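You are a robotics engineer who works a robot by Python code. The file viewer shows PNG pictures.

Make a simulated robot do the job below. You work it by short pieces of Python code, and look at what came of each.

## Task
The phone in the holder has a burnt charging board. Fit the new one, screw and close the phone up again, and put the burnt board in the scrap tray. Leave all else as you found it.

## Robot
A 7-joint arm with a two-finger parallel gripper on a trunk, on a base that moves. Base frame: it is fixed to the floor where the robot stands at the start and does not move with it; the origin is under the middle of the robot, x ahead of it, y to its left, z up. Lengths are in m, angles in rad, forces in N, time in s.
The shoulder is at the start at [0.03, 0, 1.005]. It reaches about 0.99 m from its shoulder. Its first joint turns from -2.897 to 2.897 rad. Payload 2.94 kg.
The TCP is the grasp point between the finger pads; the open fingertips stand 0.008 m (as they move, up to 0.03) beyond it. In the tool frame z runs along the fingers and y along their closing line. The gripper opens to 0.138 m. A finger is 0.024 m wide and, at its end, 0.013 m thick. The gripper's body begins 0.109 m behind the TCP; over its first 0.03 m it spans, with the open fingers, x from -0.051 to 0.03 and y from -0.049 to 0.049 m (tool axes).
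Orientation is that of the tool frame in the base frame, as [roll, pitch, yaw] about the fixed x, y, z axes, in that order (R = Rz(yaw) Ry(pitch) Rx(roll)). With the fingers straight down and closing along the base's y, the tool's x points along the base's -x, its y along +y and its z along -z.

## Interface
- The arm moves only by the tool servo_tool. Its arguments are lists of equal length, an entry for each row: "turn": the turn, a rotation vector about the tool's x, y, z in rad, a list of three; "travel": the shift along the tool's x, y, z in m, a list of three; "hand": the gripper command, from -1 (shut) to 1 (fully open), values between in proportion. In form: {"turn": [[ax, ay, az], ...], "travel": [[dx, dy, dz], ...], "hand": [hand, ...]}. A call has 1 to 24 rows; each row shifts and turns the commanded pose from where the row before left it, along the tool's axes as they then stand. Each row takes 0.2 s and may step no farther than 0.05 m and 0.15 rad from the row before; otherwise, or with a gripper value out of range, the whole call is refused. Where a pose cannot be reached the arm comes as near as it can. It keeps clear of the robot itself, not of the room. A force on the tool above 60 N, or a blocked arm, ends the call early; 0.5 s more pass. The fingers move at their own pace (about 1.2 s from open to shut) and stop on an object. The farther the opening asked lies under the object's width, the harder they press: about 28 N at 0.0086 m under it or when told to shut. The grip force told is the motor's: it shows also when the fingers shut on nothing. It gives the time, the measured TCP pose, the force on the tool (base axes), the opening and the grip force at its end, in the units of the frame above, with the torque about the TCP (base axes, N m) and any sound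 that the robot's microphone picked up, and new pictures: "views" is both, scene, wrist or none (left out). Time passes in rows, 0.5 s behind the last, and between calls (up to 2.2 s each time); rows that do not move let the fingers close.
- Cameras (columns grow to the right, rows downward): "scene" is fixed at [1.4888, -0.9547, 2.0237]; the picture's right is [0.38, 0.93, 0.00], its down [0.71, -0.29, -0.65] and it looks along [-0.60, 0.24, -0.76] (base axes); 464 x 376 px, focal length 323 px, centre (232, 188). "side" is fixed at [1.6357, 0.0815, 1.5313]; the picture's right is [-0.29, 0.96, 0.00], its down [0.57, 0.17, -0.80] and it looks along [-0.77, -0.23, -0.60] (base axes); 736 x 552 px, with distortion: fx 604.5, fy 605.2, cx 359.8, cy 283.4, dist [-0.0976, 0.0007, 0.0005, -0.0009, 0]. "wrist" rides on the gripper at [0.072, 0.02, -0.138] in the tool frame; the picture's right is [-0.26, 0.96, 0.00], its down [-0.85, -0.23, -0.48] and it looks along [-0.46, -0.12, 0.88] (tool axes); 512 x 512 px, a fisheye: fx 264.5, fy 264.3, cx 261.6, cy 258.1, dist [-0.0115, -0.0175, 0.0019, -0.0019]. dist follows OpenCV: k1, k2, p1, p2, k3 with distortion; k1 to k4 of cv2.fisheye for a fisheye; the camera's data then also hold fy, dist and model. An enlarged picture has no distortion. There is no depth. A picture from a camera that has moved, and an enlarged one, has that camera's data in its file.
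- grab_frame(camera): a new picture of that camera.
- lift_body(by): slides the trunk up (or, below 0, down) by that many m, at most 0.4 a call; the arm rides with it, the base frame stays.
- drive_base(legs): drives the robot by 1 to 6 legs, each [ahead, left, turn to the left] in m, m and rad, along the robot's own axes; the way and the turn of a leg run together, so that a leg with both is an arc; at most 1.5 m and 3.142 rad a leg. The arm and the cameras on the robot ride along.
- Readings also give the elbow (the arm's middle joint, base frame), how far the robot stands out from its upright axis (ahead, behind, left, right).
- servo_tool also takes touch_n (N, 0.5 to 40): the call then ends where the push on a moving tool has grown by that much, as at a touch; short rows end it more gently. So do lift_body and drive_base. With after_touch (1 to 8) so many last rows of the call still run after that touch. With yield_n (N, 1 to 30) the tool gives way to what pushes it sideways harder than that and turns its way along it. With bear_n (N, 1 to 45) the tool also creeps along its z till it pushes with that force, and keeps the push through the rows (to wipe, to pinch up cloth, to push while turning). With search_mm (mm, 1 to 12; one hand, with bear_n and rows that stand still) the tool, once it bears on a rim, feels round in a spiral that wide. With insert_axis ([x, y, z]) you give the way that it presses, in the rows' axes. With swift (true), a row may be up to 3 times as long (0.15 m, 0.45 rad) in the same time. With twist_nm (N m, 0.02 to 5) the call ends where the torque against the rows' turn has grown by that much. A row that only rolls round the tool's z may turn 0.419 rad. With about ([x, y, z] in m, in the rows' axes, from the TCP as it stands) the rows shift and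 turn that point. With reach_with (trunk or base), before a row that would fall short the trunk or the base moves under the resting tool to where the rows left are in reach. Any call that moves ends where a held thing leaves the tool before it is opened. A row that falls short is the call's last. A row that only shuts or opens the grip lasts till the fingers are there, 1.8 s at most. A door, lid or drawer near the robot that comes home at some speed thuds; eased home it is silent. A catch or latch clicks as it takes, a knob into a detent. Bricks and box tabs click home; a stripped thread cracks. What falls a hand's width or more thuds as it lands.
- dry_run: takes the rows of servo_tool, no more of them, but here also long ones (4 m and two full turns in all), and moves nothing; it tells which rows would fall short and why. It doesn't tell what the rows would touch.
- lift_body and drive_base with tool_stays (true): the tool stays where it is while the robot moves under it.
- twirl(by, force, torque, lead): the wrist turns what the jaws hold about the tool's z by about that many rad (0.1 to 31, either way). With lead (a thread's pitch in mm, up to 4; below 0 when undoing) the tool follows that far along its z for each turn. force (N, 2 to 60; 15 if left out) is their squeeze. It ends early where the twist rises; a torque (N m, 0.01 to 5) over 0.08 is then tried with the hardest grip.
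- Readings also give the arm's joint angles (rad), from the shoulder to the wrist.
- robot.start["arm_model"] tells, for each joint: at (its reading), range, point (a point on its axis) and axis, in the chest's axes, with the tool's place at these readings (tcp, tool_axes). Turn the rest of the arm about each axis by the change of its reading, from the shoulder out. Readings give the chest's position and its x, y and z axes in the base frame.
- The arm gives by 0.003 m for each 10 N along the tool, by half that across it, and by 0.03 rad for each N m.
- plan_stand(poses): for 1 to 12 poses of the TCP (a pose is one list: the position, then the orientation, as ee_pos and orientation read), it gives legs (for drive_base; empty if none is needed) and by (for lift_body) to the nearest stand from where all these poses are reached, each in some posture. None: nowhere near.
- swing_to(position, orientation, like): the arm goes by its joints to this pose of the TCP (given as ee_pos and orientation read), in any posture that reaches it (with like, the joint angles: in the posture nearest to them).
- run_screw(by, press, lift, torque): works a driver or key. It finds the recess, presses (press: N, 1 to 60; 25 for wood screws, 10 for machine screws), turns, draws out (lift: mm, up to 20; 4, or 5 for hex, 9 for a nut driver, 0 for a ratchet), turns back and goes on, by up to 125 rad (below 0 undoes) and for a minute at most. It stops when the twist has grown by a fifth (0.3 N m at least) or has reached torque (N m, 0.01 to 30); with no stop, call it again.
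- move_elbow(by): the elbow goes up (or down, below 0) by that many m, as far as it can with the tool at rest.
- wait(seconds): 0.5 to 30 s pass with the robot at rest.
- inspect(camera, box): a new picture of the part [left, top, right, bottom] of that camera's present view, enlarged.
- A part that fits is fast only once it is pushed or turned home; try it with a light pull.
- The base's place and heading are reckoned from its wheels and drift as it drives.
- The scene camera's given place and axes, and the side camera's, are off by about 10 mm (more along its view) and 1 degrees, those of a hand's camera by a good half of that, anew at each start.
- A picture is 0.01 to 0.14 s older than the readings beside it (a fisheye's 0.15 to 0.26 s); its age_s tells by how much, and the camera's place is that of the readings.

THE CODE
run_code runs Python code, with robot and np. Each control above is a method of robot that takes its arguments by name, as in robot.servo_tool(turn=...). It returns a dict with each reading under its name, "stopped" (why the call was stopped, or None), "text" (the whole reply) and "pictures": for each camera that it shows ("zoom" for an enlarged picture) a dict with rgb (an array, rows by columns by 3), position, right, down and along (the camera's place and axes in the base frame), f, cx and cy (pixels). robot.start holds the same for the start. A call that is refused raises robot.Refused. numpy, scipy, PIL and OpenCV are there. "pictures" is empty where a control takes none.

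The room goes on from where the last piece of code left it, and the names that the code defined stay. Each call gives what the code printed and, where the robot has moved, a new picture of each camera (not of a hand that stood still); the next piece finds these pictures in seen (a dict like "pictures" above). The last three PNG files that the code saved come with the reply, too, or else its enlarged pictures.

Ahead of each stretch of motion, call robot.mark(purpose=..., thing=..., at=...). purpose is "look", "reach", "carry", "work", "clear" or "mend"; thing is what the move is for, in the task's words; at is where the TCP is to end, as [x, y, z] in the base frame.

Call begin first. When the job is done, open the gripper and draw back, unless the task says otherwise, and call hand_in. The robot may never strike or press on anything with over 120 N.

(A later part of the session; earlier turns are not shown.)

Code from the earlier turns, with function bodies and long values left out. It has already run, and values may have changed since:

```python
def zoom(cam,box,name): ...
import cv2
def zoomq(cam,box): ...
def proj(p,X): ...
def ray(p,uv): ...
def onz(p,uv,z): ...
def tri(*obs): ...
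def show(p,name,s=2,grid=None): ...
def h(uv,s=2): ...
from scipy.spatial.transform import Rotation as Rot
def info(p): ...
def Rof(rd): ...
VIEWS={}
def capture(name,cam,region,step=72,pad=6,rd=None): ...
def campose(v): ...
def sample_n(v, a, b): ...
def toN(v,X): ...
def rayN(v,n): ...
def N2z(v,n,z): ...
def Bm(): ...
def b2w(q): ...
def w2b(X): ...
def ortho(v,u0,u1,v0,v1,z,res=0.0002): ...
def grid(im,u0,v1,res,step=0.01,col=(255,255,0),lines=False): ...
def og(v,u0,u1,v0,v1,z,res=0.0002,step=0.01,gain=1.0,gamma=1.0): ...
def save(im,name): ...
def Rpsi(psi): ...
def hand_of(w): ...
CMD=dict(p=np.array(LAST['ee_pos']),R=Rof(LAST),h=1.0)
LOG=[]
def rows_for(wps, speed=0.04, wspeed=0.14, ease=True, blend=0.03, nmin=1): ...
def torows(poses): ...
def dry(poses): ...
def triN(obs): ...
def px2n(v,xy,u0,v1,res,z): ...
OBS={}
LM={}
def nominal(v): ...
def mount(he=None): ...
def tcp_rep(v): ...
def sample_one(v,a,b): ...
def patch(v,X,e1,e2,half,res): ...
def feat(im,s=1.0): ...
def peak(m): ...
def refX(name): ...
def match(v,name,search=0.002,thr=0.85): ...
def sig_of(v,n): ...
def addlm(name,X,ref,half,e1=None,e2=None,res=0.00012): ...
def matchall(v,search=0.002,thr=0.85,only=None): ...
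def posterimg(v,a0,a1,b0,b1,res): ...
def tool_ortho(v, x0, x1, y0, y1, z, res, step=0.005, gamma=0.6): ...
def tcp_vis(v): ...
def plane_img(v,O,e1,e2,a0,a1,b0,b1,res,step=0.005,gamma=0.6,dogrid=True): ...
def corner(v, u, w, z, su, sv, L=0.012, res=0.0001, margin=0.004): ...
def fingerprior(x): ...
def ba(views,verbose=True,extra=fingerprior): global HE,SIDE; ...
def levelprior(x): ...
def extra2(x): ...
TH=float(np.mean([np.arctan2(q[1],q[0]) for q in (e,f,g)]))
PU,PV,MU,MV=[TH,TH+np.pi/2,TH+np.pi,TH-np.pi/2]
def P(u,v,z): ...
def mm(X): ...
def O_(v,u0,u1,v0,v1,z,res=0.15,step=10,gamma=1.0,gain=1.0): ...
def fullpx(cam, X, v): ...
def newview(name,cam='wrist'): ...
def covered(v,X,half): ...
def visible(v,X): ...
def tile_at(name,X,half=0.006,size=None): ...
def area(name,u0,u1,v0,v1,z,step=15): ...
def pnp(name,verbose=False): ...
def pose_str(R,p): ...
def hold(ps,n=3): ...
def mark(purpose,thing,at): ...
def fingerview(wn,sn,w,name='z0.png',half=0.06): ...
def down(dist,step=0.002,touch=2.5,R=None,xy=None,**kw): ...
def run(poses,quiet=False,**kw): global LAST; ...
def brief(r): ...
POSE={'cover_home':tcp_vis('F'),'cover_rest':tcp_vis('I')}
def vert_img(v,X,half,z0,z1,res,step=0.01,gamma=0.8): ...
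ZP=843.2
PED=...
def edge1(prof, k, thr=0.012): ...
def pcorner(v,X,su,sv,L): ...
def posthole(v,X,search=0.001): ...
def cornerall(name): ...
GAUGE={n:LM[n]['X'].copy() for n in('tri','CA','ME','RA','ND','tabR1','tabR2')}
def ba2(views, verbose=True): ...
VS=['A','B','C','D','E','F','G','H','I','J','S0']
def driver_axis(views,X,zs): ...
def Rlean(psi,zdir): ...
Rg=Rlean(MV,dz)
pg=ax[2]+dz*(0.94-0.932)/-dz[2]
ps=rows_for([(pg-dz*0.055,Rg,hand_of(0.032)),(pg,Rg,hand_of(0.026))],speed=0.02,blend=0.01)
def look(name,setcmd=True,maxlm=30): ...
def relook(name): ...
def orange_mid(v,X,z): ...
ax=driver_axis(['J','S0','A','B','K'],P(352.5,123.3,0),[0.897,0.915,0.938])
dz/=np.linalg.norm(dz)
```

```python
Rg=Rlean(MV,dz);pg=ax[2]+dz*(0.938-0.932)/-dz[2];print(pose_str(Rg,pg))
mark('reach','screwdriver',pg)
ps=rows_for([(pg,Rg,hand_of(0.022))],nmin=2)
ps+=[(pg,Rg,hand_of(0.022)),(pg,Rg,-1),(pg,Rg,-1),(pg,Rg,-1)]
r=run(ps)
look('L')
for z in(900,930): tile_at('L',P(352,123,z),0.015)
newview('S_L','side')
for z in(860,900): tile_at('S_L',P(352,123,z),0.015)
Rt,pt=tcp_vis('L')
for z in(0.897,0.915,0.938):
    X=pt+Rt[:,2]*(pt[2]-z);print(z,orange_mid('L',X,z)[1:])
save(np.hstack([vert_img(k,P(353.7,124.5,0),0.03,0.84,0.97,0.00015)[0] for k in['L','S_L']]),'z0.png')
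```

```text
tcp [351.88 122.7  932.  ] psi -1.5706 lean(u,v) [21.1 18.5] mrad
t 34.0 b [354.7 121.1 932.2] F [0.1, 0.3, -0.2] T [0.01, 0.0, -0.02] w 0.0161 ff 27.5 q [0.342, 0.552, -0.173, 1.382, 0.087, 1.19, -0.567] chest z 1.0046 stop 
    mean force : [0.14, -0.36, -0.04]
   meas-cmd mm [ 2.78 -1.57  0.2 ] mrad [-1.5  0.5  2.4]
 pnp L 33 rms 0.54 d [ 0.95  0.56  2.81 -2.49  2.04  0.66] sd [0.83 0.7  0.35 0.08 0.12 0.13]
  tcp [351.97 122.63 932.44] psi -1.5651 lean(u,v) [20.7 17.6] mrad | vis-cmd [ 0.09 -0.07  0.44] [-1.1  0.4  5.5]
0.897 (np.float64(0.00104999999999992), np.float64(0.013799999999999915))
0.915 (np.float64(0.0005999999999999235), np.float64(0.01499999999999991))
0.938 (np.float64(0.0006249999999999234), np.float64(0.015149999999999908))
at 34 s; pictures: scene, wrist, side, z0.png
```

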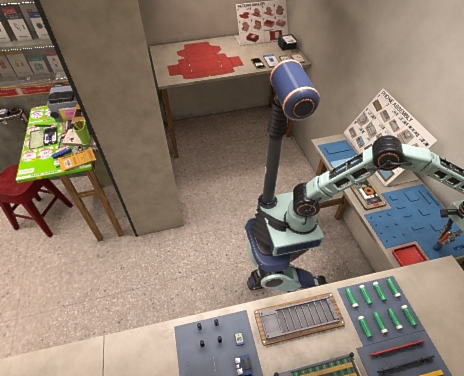

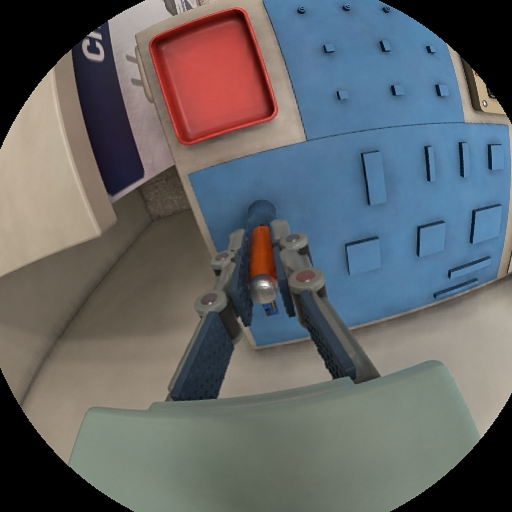

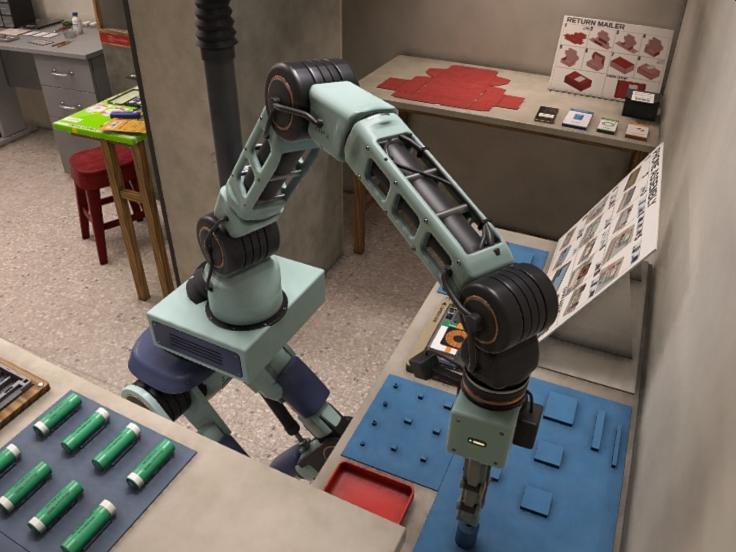

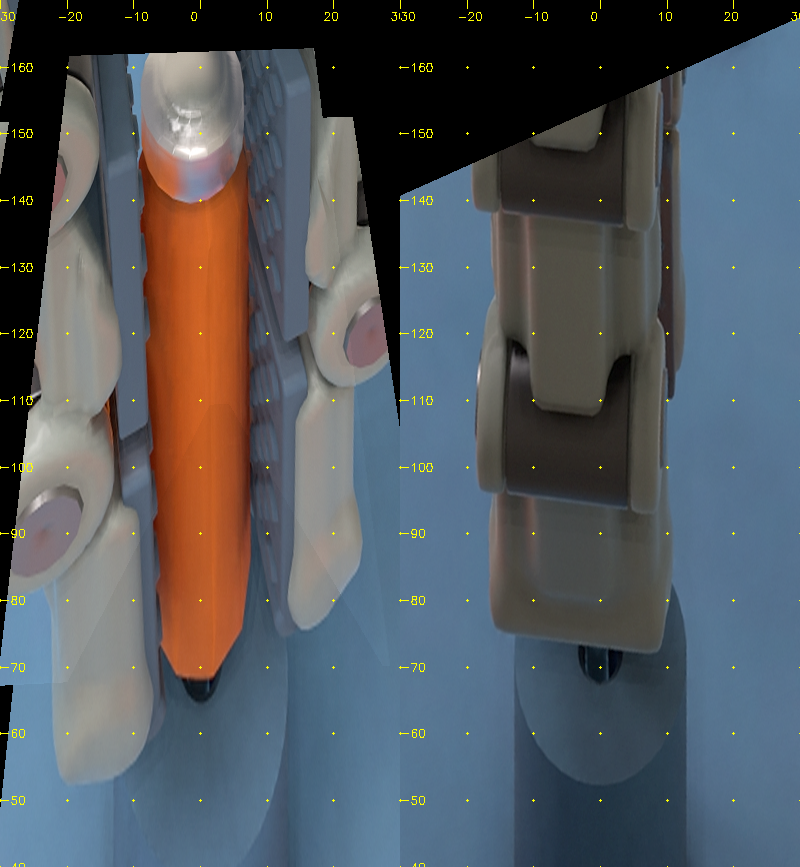

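```python
POSE['driver']=tcp_vis('L')
SG={'S1':(59.5,31.2),'S2':(59.5,-31),'M1':(-33,-13),'M2':(-76.3,31)}
def cells(views,pts,z,half=5,res=0.04,gamma=0.8,step=1):
    rows=[]
    for v in views:
        row=[]
        for (u,w) in pts:
            im=patch(v,P(u,w,z),Bm()[:,0],Bm()[:,1],half/1000,res/1000);im=np.ascontiguousarray((255*(im/255.)**gamma).astype(np.uint8));c=im.shape[0]//2
            for k in range(-int(half/step),int(half/step)+1):
                x=c+int(round(k*step/res));L=10 if k==0 else 4
                cv2.line(im,(x,0),(x,L),(255,255,0),1);cv2.line(im,(0,x),(L,x),(255,255,0),1)
            cv2.drawMarker(im,(c,c),(255,0,0),cv2.MARKER_CROSS,7,1)
            row.append(im)
        rows.append(np.hstack(row))
    return np.vstack(rows)
save(cells(['H','I','S_H'],list(SG.values()),859),'z0.png')
```

```text
at 34 s; pictures: z0.png
```

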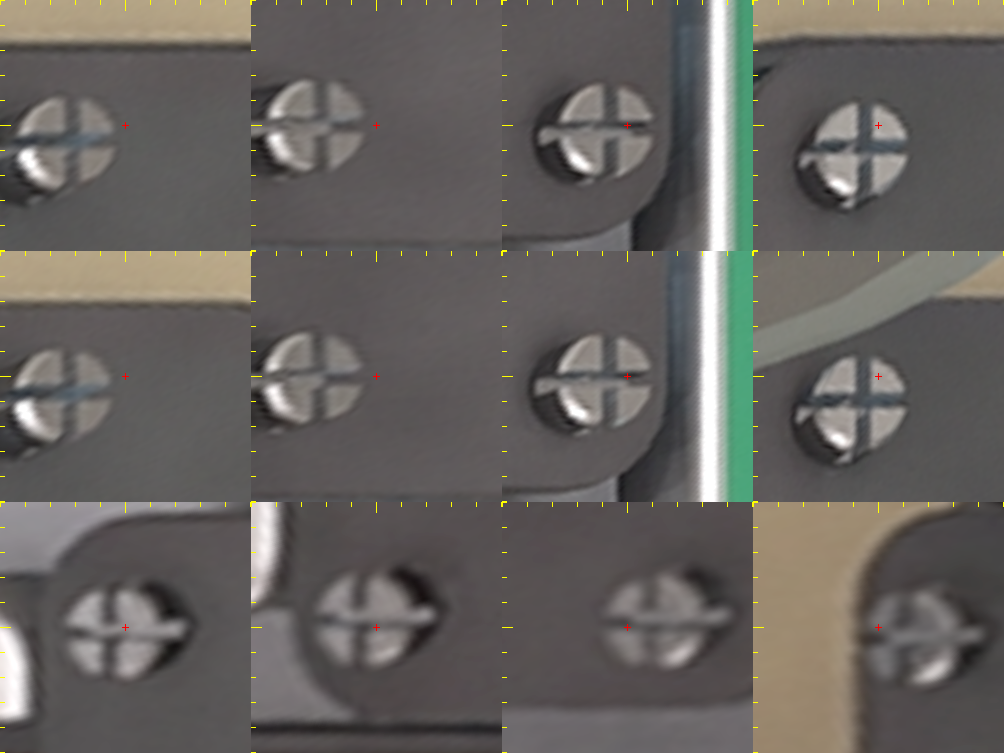

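```python
pk={'S1':[(72,138),(68,140),(108,125)],'S2':[(70,122),(69,123),(107,114)],'M1':[(108,125),(108,126),(146,115)],'M2':[(112,141),(111,145),(155,128)]}
SCR={}
for n,(u,w) in SG.items():
    X,e=triN([(v,toN(v,P(u+(x-125)*0.04,w-(y-125)*0.04,859))) for v,(x,y) in zip(['H','I','S_H'],pk[n])]);SCR[n]=X;print(n,mm(X),e*1000)
p0,R0=CMD['p'].copy(),CMD['R']
s=mm(SCR['S2'])
mark('carry','screwdriver to the SUB plate screw',P(s[0],s[1],962))
ps=rows_for([(p0-R0[:,2]*0.012,R0,-1)],speed=0.006,ease=False)
CMD_=dict(CMD);CMD.update(p=ps[-1][0],R=ps[-1][1])
ps+=rows_for([(p0-R0[:,2]*0.075,R0,-1),(P(s[0]+25,s[1]+12,1000),Rpsi(MV),-1),(P(s[0],s[1],985),Rpsi(MV),-1),(P(s[0],s[1],968),Rpsi(MV),-1)],speed=0.035,blend=0.022)
CMD.update(CMD_)
print(len(ps));dry(ps)
r=run(hold(ps,2))
look('M');area('M',-85,85,-40,40,858)
newview('S_M','side');area('S_M',40,80,-45,40,860)
Rt,pt=tcp_vis('M');Xt=pt+Rt[:,2]*0.09
tile_at('M',Xt,0.02);tile_at('S_M',Xt,0.02)
ims=[vert_img(k,Xt,0.015,0.85,0.92,0.00007,0.005) for k in['M','S_M']];print([i[1] for i in ims])
save(np.hstack([i[0] for i in ims]),'z0.png')
save(O_('M',-95,95,-45,45,858,0.13,gamma=0.8),'z1.png')
```

```text
S1 [ 58.23  31.02 858.43] [0.0289 0.0479 0.063 ]
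S2 [ 58.18 -30.76 858.45] [0.0072 0.0347 0.0323]
M1 [-32.97 -12.79 858.34] [0.0227 0.0278 0.0073]
M2 [-76.19  30.75 858.18] [0.0811 0.0266 0.0545]
16
every row is in reach
t 37.7 b [ 58.7 -32.7 969.1] F [-0.4, -0.7, -0.1] T [-0.02, 0.01, 0.0] w 0.0161 ff 28.0 q [-0.052, -0.063, 0.056, 2.1, 0.003, 1.105, 0.07] chest z 1.0046 stop 
    mean force : [0.02, 0.06, -0.91]
   meas-cmd mm [ 0.52 -1.9   1.1 ] mrad [ 2.  -0.6 -8.4]
 pnp M 31 rms 0.70 d [-1.92 -0.32  2.96 -0.97  1.65 -1.1 ] sd [0.57 0.62 0.31 0.11 0.07 0.07]
  tcp [ 58.14 -31.03 967.77] psi -1.5756 lean(u,v) [ 1.9 -0.8] mrad | vis-cmd [-0.04 -0.27 -0.23] [-0.8 -1.9 -4.8]
[array([ 0.9652, -0.2615,  0.    ]), array([-0.2692,  0.9631,  0.    ])]
at 38 s; pictures: scene, wrist, side, z0.png, z1.png
```

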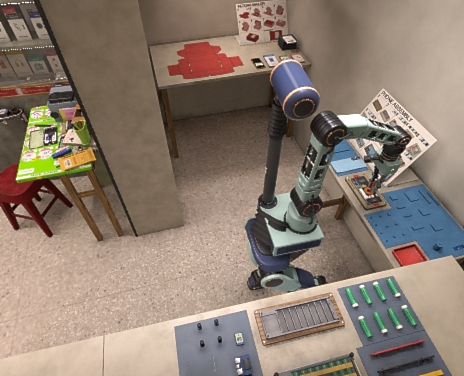

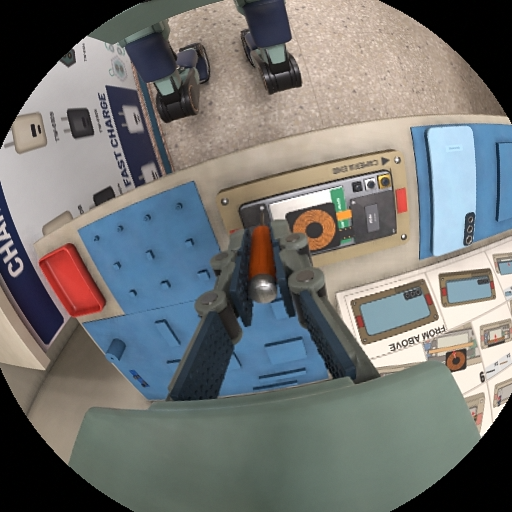

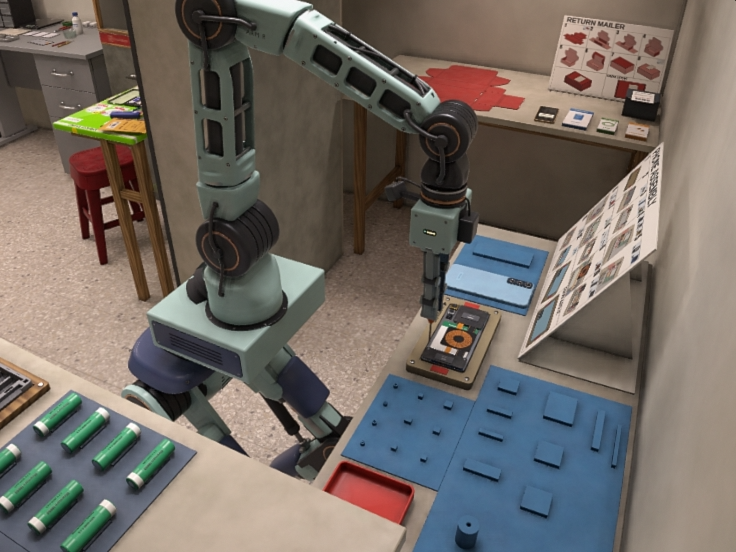

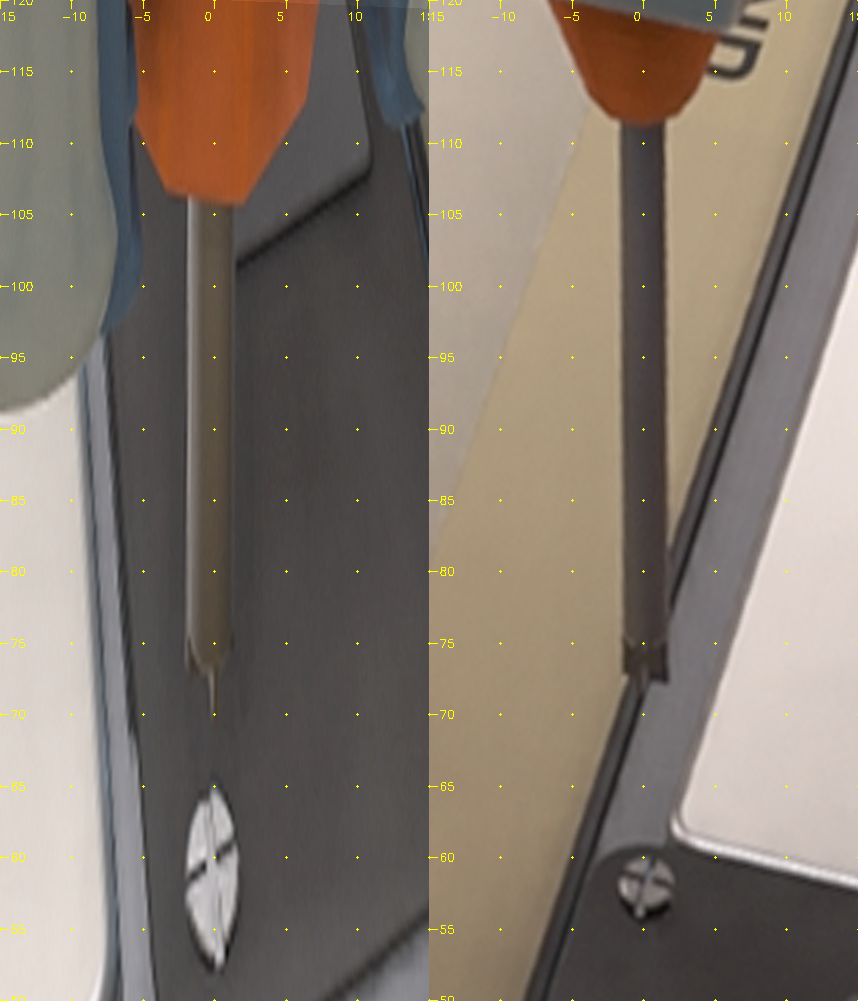

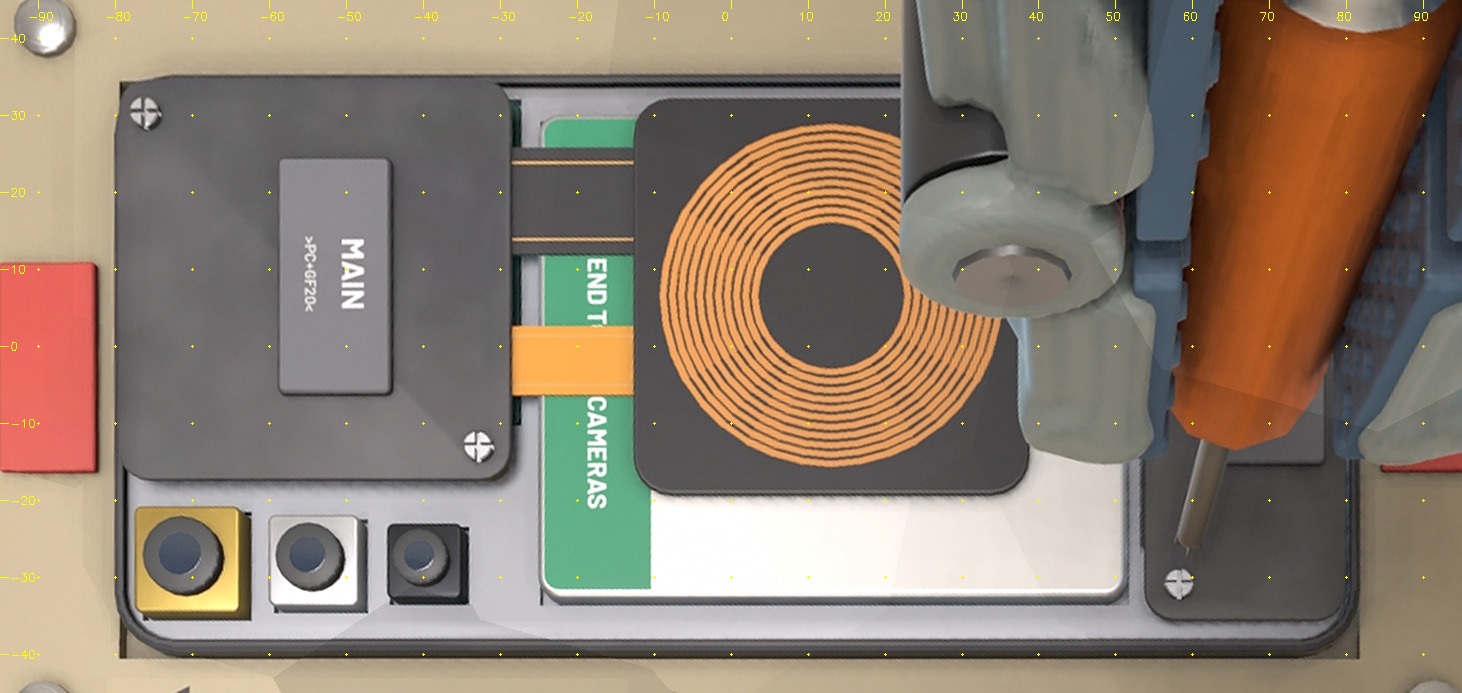

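```python
TIP=0.0951
def at_screw(n,gap=0.004,psi=None):
    R=Rpsi(MV if psi is None else psi);return SCR[n]+np.array([0,0,gap+TIP]),R
pg,Rg=at_screw('S2')
mark('work','undo the SUB plate screw',pg)
r=run(hold(rows_for([(pg,Rg,-1)],speed=0.006),1))
LAST=r=robot.run_screw(by=-19,press=8,lift=4)
print(r['text'])
LAST=robot.wait(seconds=0.5)
CMD.update(p=np.array(LAST['ee_pos']),R=Rof(LAST))
look('N')
newview('S_N','side')
def screwpic(views,X,name='z0.png',z0=0.85,z1=0.88):
    for k in views: tile_at(k,X,0.012)
    ims=[vert_img(k,X,0.012,z0,z1,0.00004,0.002) for k in views]
    save(np.hstack([i[0] for i in ims]),name)
screwpic(['N','S_N'],SCR['S2'])
```

```text
t 38.8 b [ 60.3 -30.9 955.8] F [-0.2, 0.4, -1.2] T [-0.01, -0.02, -0.01] w 0.0161 ff 28.2 q [-0.052, -0.047, 0.054, 2.115, 0.002, 1.072, 0.061] chest z 1.0046 stop 
   meas-cmd mm [ 2.08 -0.15 -1.75] mrad [ 2.  -1.6  1.6]
clock: 103.8
ee_pos: [0.8866, -0.0226, 0.9575]
orientation: [-3.121, -0.01, 0.719]
wrist_force: [-0.3, -0.6, -0.4]
torque: [-0.01, -0.02, 0.01]
width: 0.0161
finger_force: 27.8
joint angles: [-0.086, -0.063, 0.026, 2.129, 0.012, 1.054, -2.379]
elbow: [0.8592, -0.3523, 1.3665]
trunk travel left (down, up): [-0.225, 0.229]
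robot x, y, heading: [0.8568, -0.3934, 1.373]
stands out: [0.432, 0.283, 0.283, 0.283]
chest position: [0.8571, -0.3923, 1.0046]
chest axes: [[0.1934, 0.9811, 0.0001], [-0.9811, 0.1934, 0.0], [0.0, -0.0001, 1.0]]
turned: -6.004
 pnp N 33 rms 0.69 d [-2.69  0.85  2.25 -0.11  0.41  0.73] sd [0.83 0.62 0.25 0.09 0.1  0.11]
  tcp [ 55.14 -30.39 957.67] psi 0.8717 lean(u,v) [-10.3  19. ] mrad | vis-cmd [0.2  0.11 0.17] [-1.9  1.   2.9]
at 104 s; pictures: scene, wrist, side, z0.png
```

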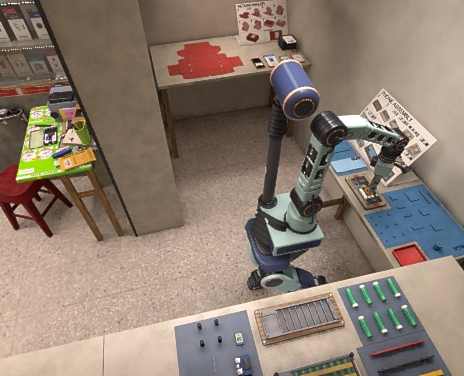

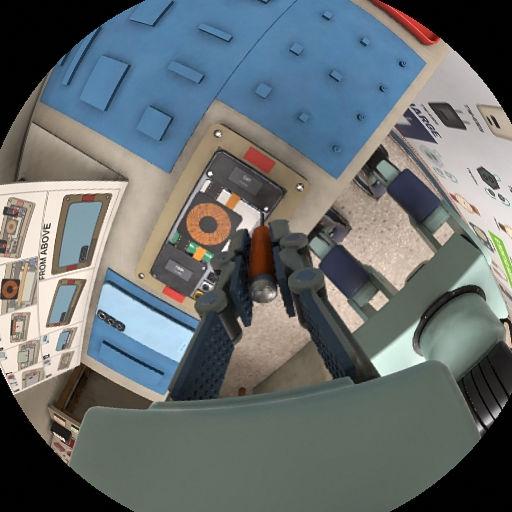

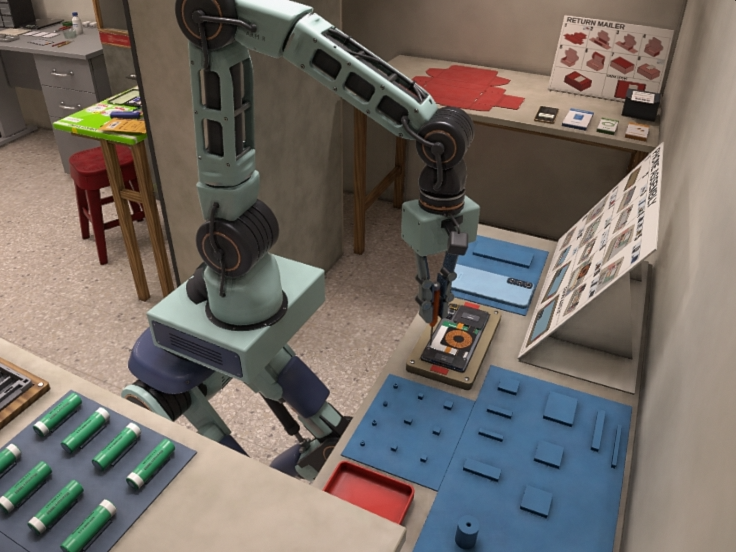

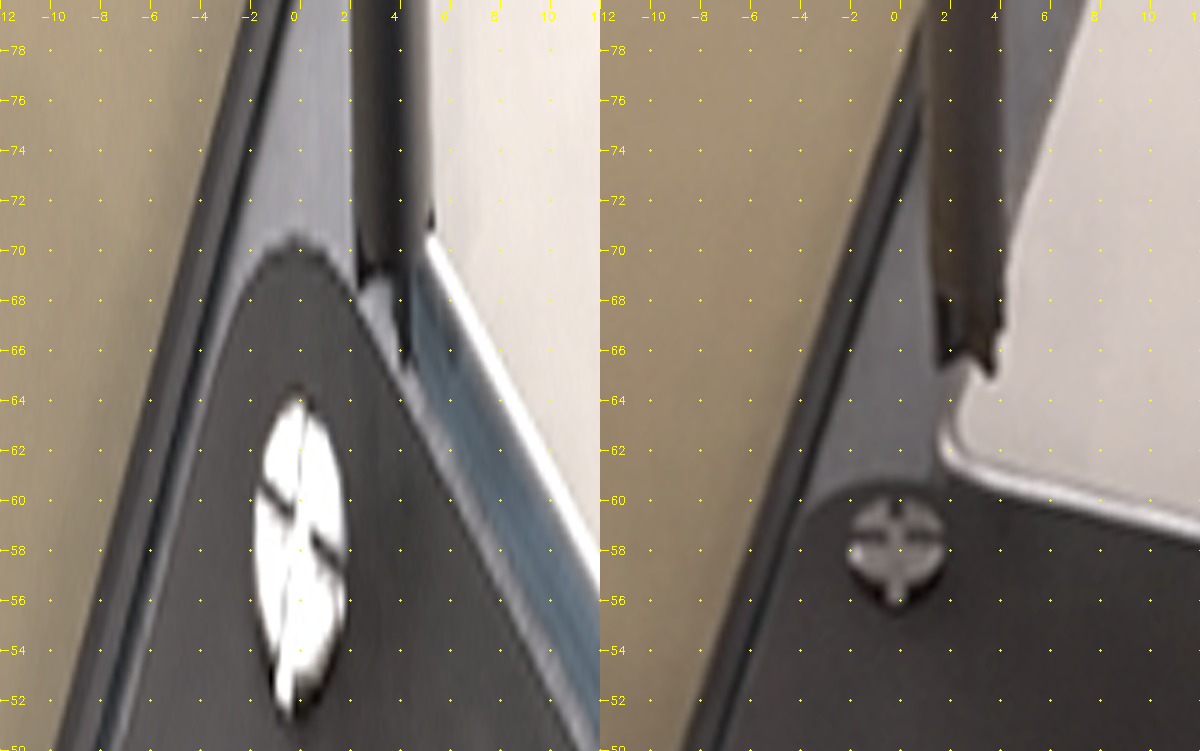

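```python
s=mm(SCR['S2'])
save(np.hstack([cells([k],[(s[0],s[1])],858.45,half=4,res=0.025) for k in['M','S_M','N','S_N']]),'z0.png')
Rt,pt=tcp_vis('N');Xt=pt+Rt[:,2]*TIP;print(mm(Xt))
for k in('N','S_N'): tile_at(k,Xt+[0,0,0.02],0.02)
ims=[]
for k in('N','S_N'):
    R,p=campose(k);d=Xt-p;e1=np.cross(d,-Rt[:,2]);e1/=np.linalg.norm(e1)
    ims.append(plane_img(k,Xt,e1,-Rt[:,2],-0.01,0.01,-0.008,0.045,0.00006,0.002,0.7))
save(np.hstack(ims),'z1.png')
print(r.keys())
```

```text
[ 54.16 -28.58 862.59]
dict_keys(['stopped', 'text', 'clock', 'ee_pos', 'orientation', 'wrist_force', 'torque', 'width', 'finger_force', 'joint angles', 'elbow', 'trunk travel left (down, up)', 'robot x, y, heading', 'stands out', 'chest position', 'chest axes', 'turned', 'pictures'])
at 104 s; pictures: z0.png, z1.png
```

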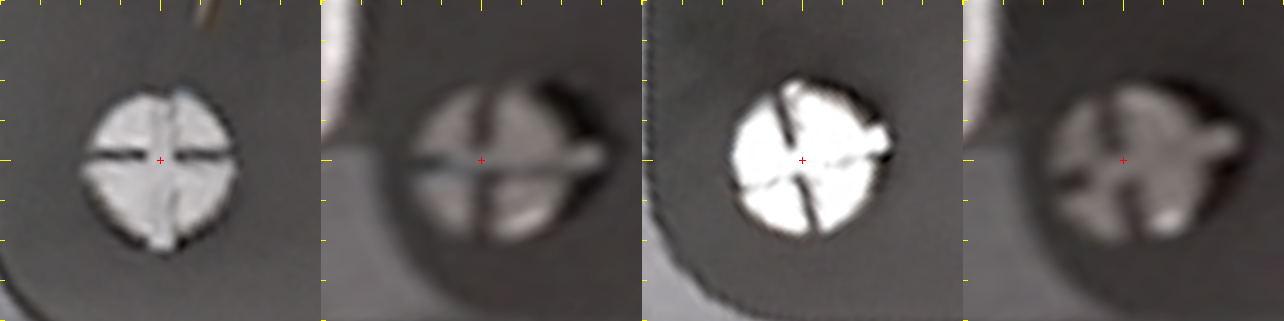

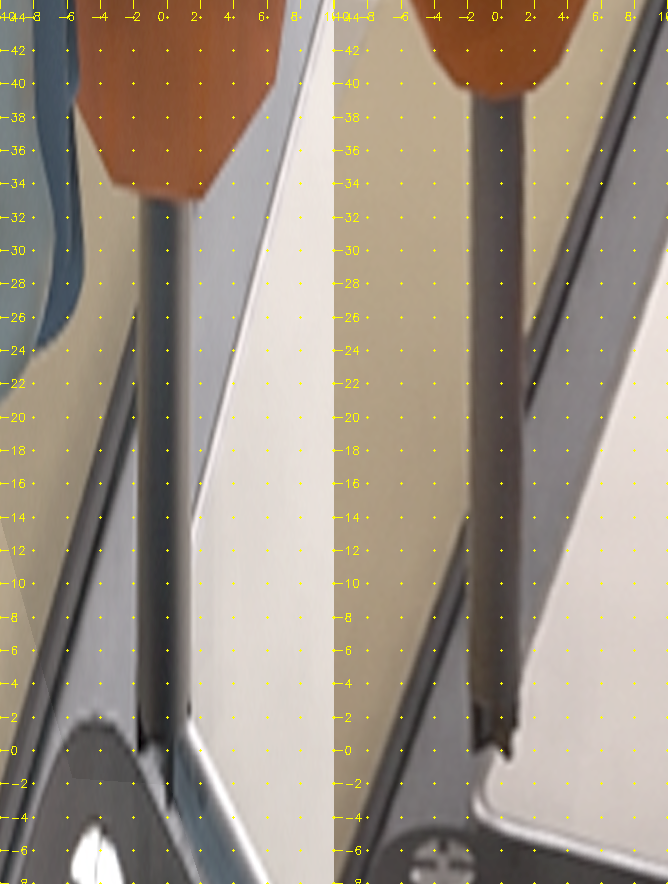

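```python
TIPV=np.array([-0.00005,0.00022,0.0951])
BLADE=np.radians(10.5)
def tip_of(R,p): return p+R@TIPV
def pose_tip(X,psi_b):
    R=Rpsi(TH+psi_b);return X-R@TIPV,R
def psi_b(R,near=None):
    a=np.arctan2(R[1,0],R[0,0])-TH
    if near is None: near=-np.pi/2
    return (a-near+np.pi)%(2*np.pi)-np.pi+near
def spin(X0,X1,psi0,psi1,h=-1,rate=0.41):
    n=max(1,int(np.ceil(abs(psi1-psi0)/rate)))
    return [pose_tip(X0+(X1-X0)*(i+1)/n,psi0+(psi1-psi0)*(i+1)/n)+(h,) for i in range(n)]
def roll_rows(angle,n=None,h=-1,rate=0.41,dz=0.0):
    # pure roll about the tool's z (angle: counter-clockwise seen from above), optional travel along z
    n=n or int(np.ceil(abs(angle)/rate))
    return dict(turn=[[0,0,-angle/n]]*n,travel=[[0,0,dz/n]]*n,hand=[h]*n)
def raw(*parts,quiet=False,**kw):
    global LAST
    rows={k:sum([list(p[k]) for p in parts],[]) for k in('turn','travel','hand')}
    p,R=CMD['p'].copy(),CMD['R'].copy();poses=[]
    for t,u,h_ in zip(rows['travel'],rows['turn'],rows['hand']):
        p=p+R@np.array(t);R=R@Rot.from_rotvec(u).as_matrix();poses.append((p,R,h_))
    r=robot.servo_tool(**rows,**kw);LAST=r
    if r['stopped']: CMD.update(p=np.array(r['ee_pos']),R=Rof(r),h=poses[-1][2])
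    else: CMD.update(p=p,R=R,h=poses[-1][2])
    LOG.append(({k:v for k,v in r.items() if k!='pictures'},dict(CMD)))
    if not quiet: brief(r)
    return r
def zrows(dz,n=1,h=-1): return dict(turn=[[0,0,0]]*n,travel=[[0,0,dz/n]]*n,hand=[h]*n)
def asrows(poses): return torows(poses)
S2=SCR['S2']+[0,0,0.0003]
mark('mend','set the driver back over the SUB plate screw',S2+[0,0,0.0966])
psi0=psi_b(CMD['R']);print(np.degrees(psi0))
pg,Rg=pose_tip(S2+[0,0,0.0045],psi0)
a=asrows(rows_for([(pg,Rg,-1)],nmin=2))
r=raw(a,roll_rows(np.radians(-176.5)-psi0),zrows(0.003,2),zrows(0,3))
look('O')
Rt,pt=tcp_vis('O');print('tip-screw',(tip_of(Rt,pt)-S2)@Bm()*1000,np.degrees(psi_b(Rt,-3)))
newview('S_O','side')
screwpic(['O','S_O'],SCR['S2'])
```

```text
49.944990511166516
t 107.7 b [ 59.4 -30.6 954.5] F [-0.1, -0.1, -0.3] T [-0.02, -0.03, 0.04] w 0.0161 ff 27.7 q [0.026, -0.044, 0.133, 2.117, 0.005, 1.068, 1.569] chest z 1.0046 stop 
    mean force : [0.24, -0.12, -0.25]
 pnp O 31 rms 0.74 d [ 0.09 -2.19  1.82 -0.29  1.36  0.46] sd [0.8  0.55 0.19 0.08 0.1  0.09]
  tcp [ 59.36 -29.34 955.19] psi -3.0792 lean(u,v) [ 2.5 -0.9] mrad | vis-cmd [ 1.31  1.24 -0.15] [-0.9 -2.5  1.3]
tip-screw [1.4536 1.5616 1.3456] -176.42570242171084
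at 108 s; pictures: scene, wrist, side, z0.png
```

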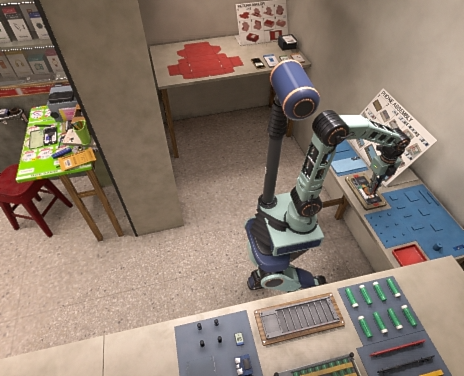

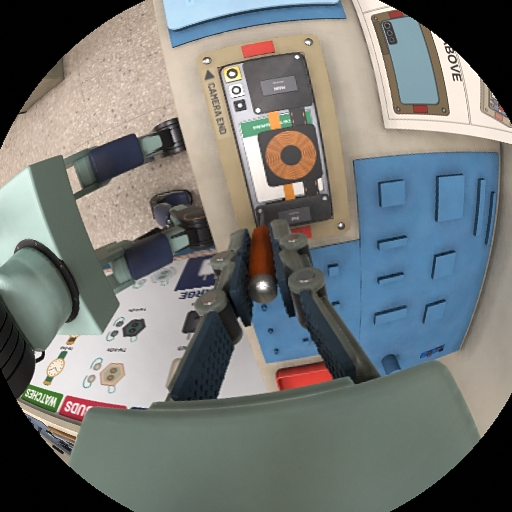

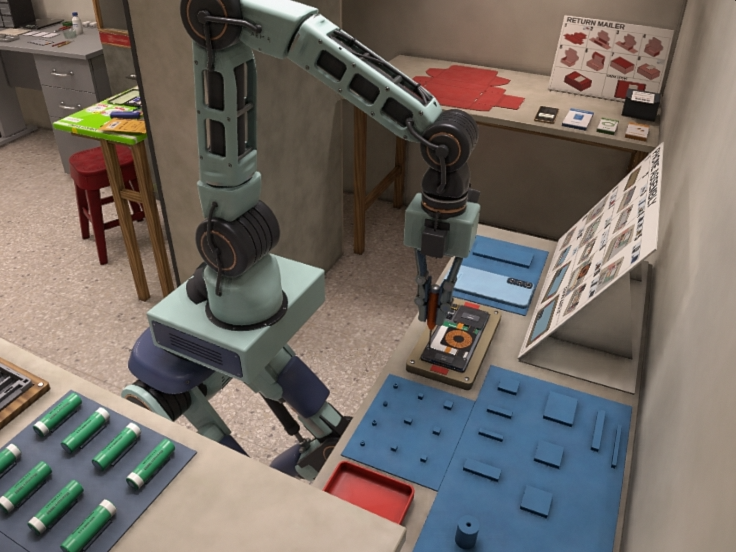

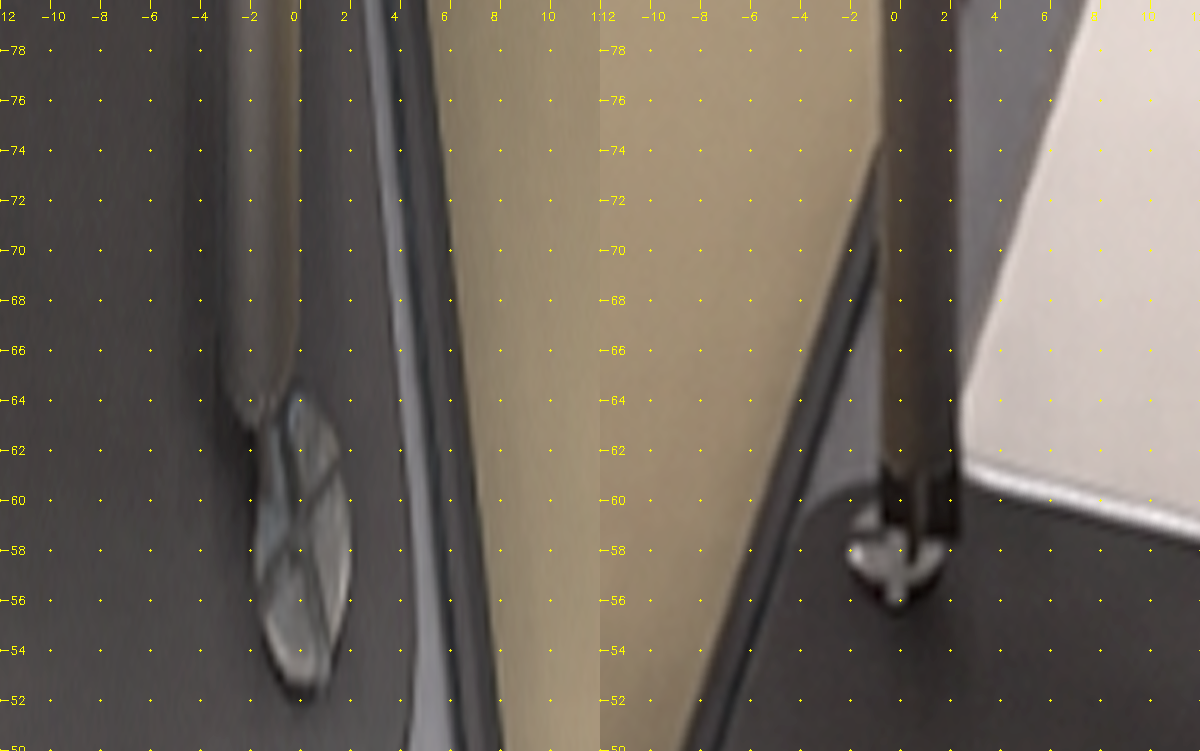

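```python
def tipcheck(name,X,near=-3,side=False,maxlm=22):
    look(name,maxlm=maxlm)
    Rt,pt=tcp_vis(name);e=(tip_of(Rt,pt)-X)@Bm()*1000;print('  tip-target',np.round(e,2),'psi %.1f'%np.degrees(psi_b(Rt,near)))
    if side:
        newview('S_'+name,'side');screwpic([name,'S_'+name],X)
    return e
psi=psi_b(CMD['R'],-3)
pg,Rg=pose_tip(S2+[0,0,0.0008],psi)
Rg=CMD['R'];pg=S2+[0,0,0.0008]-Rg@TIPV
r=run(hold([(pg,Rg,-1)],3))
e=tipcheck('P',S2,side=True)
```

```text
t 108.6 b [ 58.7 -31.3 954.4] F [-0.1, -0.6, -0.7] T [-0.02, 0.02, 0.02] w 0.0161 ff 27.9 q [0.024, -0.047, 0.134, 2.121, 0.005, 1.068, 1.573] chest z 1.0046 stop 
    mean force : [0.17, 0.08, -0.29]
   meas-cmd mm [ 0.8  -0.45 -0.25] mrad [ 0.4  1.5 -1.2]
 pnp P 21 rms 0.98 d [-1.02 -1.88  2.08  0.14  0.62  0.4 ] sd [1.08 0.77 0.24 0.11 0.14 0.1 ]
  tcp [ 57.83 -31.07 955.1 ] psi -3.0784 lean(u,v) [ 2.1 -1.5] mrad | vis-cmd [-0.08 -0.18  0.45] [-0.6  0.4  0.8]
  tip-target [-0.12 -0.23  1.25] psi -176.4
at 109 s; pictures: scene, wrist, side, z0.png
```

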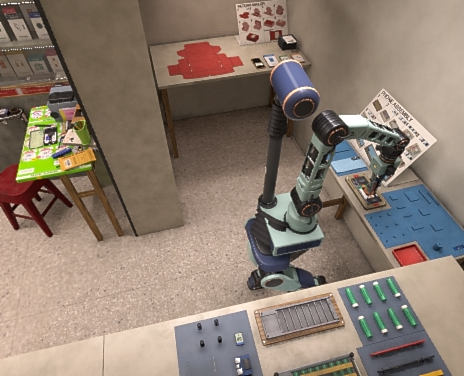

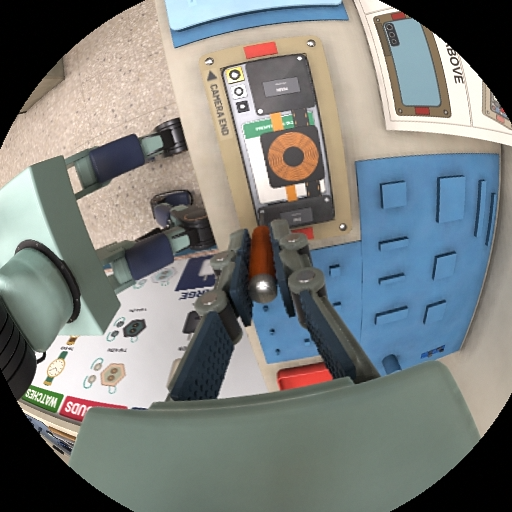

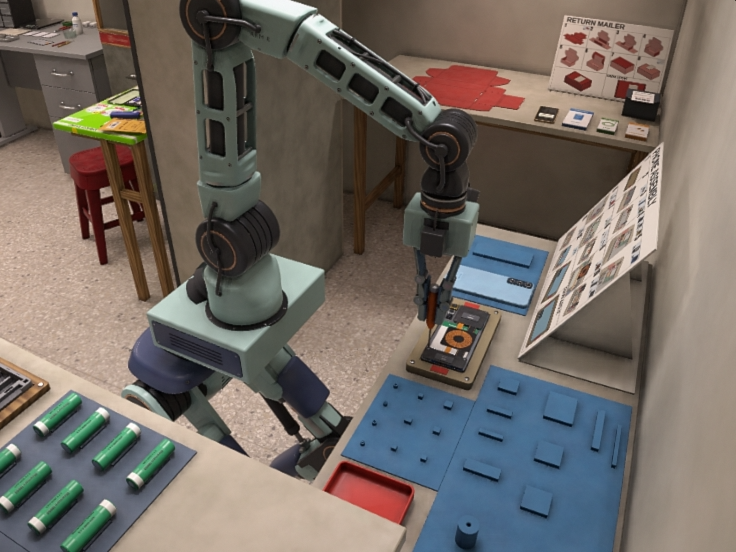

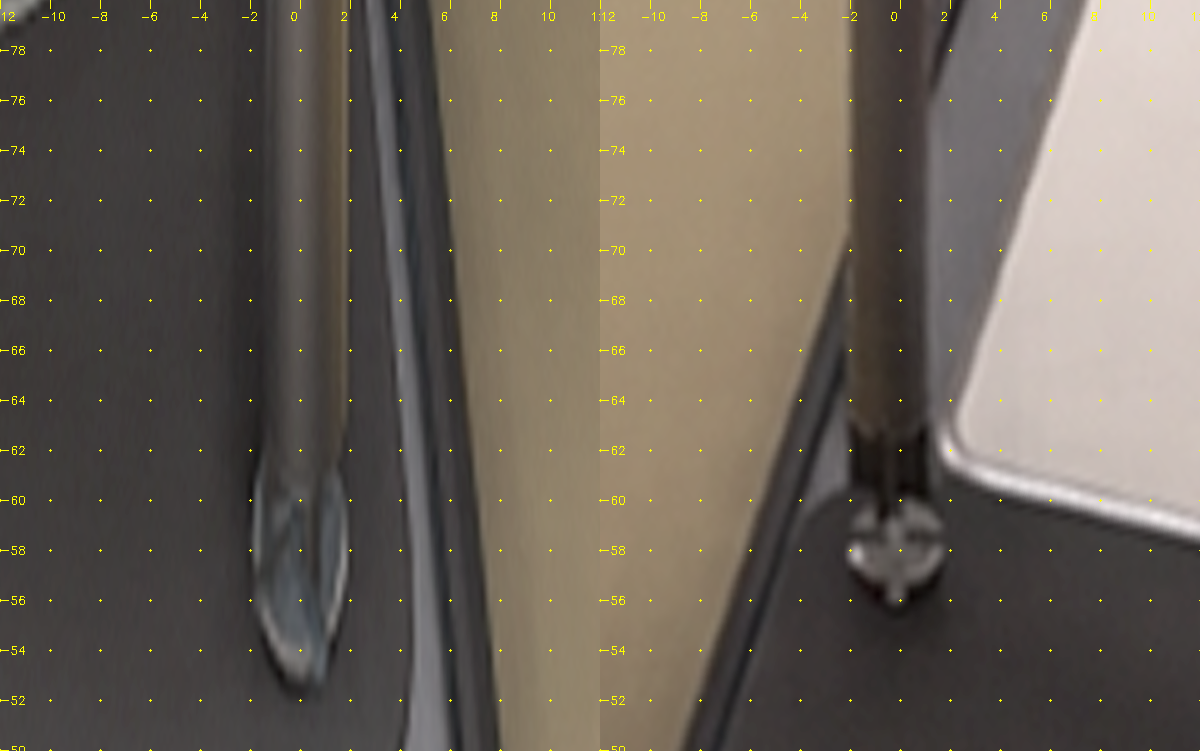

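```python
mark('work','undo the SUB plate screw',S2+[0,0,0.094])
Rg=CMD['R'];pg=S2-Rg@TIPV
r=run(hold([(pg+[0,0,0.0005],Rg,-1),(pg-[0,0,0.0005],Rg,-1),(pg-[0,0,0.0013],Rg,-1),(pg-[0,0,0.002],Rg,-1)],3))
look('Q',setcmd=False,maxlm=22)
Rt,pt=tcp_vis('Q');print('tip-screw',(tip_of(Rt,pt)-S2)@Bm()*1000,np.degrees(psi_b(Rt,-3)))
newview('S_Q','side');screwpic(['Q','S_Q'],S2)
```

```text
t 110.1 b [ 58.1 -32.3 953.4] F [0.9, 0.1, 1.2] T [0.05, 0.02, -0.01] w 0.0161 ff 27.7 q [0.023, -0.045, 0.134, 2.124, 0.005, 1.061, 1.574] chest z 1.0046 stop 
    mean force : [0.17, 0.06, 0.95]
   meas-cmd mm [ 0.21 -1.5   1.55] mrad [ 0.9  1.1 -2. ]
 pnp Q 25 rms 0.78 d [ 0.19 -2.2   2.12 -0.38  1.28 -0.24] sd [0.85 0.67 0.21 0.09 0.11 0.1 ]
  tcp [ 57.85 -30.99 953.04] psi -3.0785 lean(u,v) [ 2.6 -0.9] mrad | vis-cmd [-0.09 -0.15  1.19] [ 0.6 -0.5 -0.1]
tip-screw [-0.0466 -0.0915 -0.8052] -176.38639309800507
at 110 s; pictures: scene, wrist, side, z0.png
```

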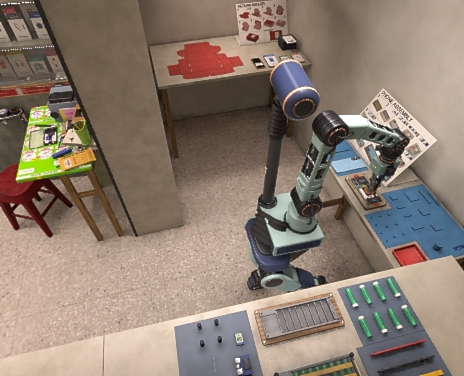

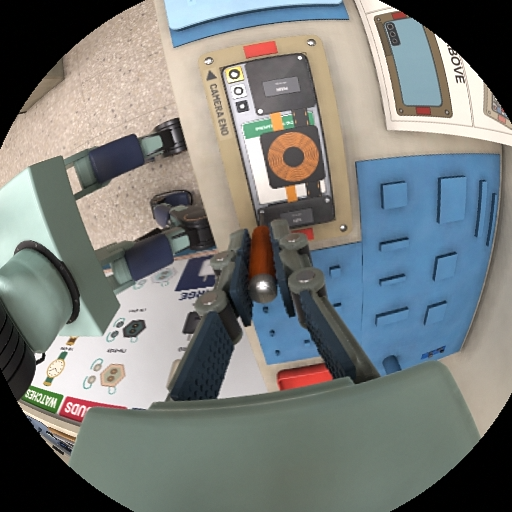

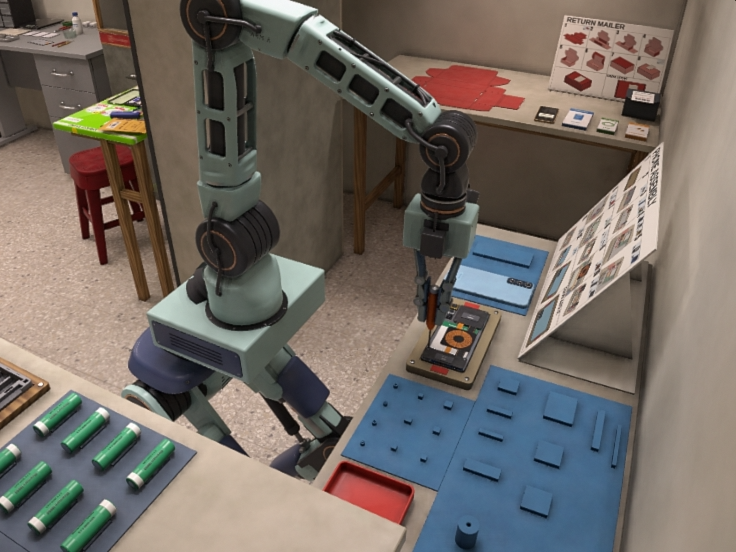

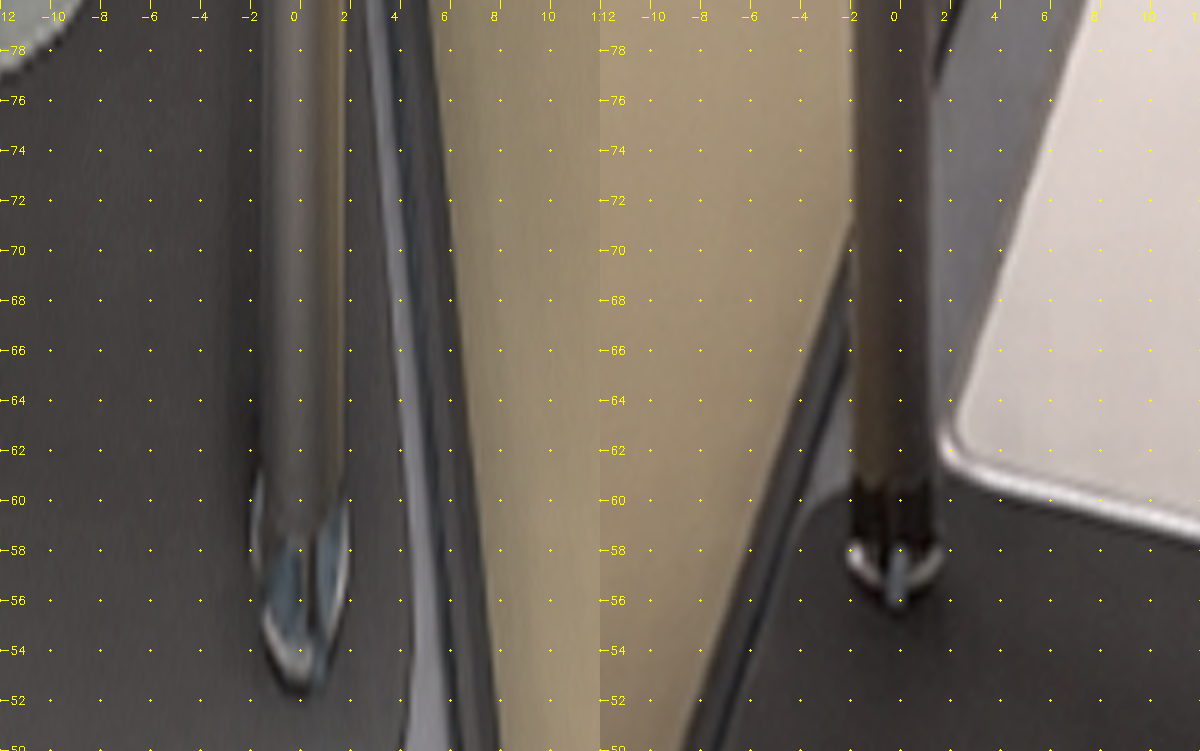

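```python
r=raw(zrows(0.0007,1),roll_rows(np.radians(241.5),rate=0.36),zrows(0,2))
look('R',setcmd=False,maxlm=22)
Rt,pt=tcp_vis('R');print('tip-screw',(tip_of(Rt,pt)-S2)@Bm()*1000,np.degrees(psi_b(Rt,1)))
newview('S_R','side');screwpic(['R','S_R'],S2)
```

```text
t 113.2 b [ 58.8 -32.5 953.7] F [1.0, 0.6, 6.7] T [0.01, -0.07, 0.0] w 0.0161 ff 28.3 q [-0.093, -0.047, 0.019, 2.128, 0.0, 1.058, -2.634] chest z 1.0049 stop 
    mean force : [0.91, -0.56, 7.35]
 pnp R 23 rms 0.83 d [ -3.53  -4.49 -21.59  -0.09   0.4   -0.21] sd [1.5  1.74 0.38 0.21 0.2  0.23]
  tcp [ 57.98 -31.62 953.17] psi 1.1073 lean(u,v) [4.5 1.6] mrad | vis-cmd [ 0.03 -0.78  2.02] [  3.1  -2.3 -29.3]
tip-screw [ 0.3929 -0.8583 -0.6739] 63.44373921351099
at 113 s; pictures: scene, wrist, side, z0.png
```

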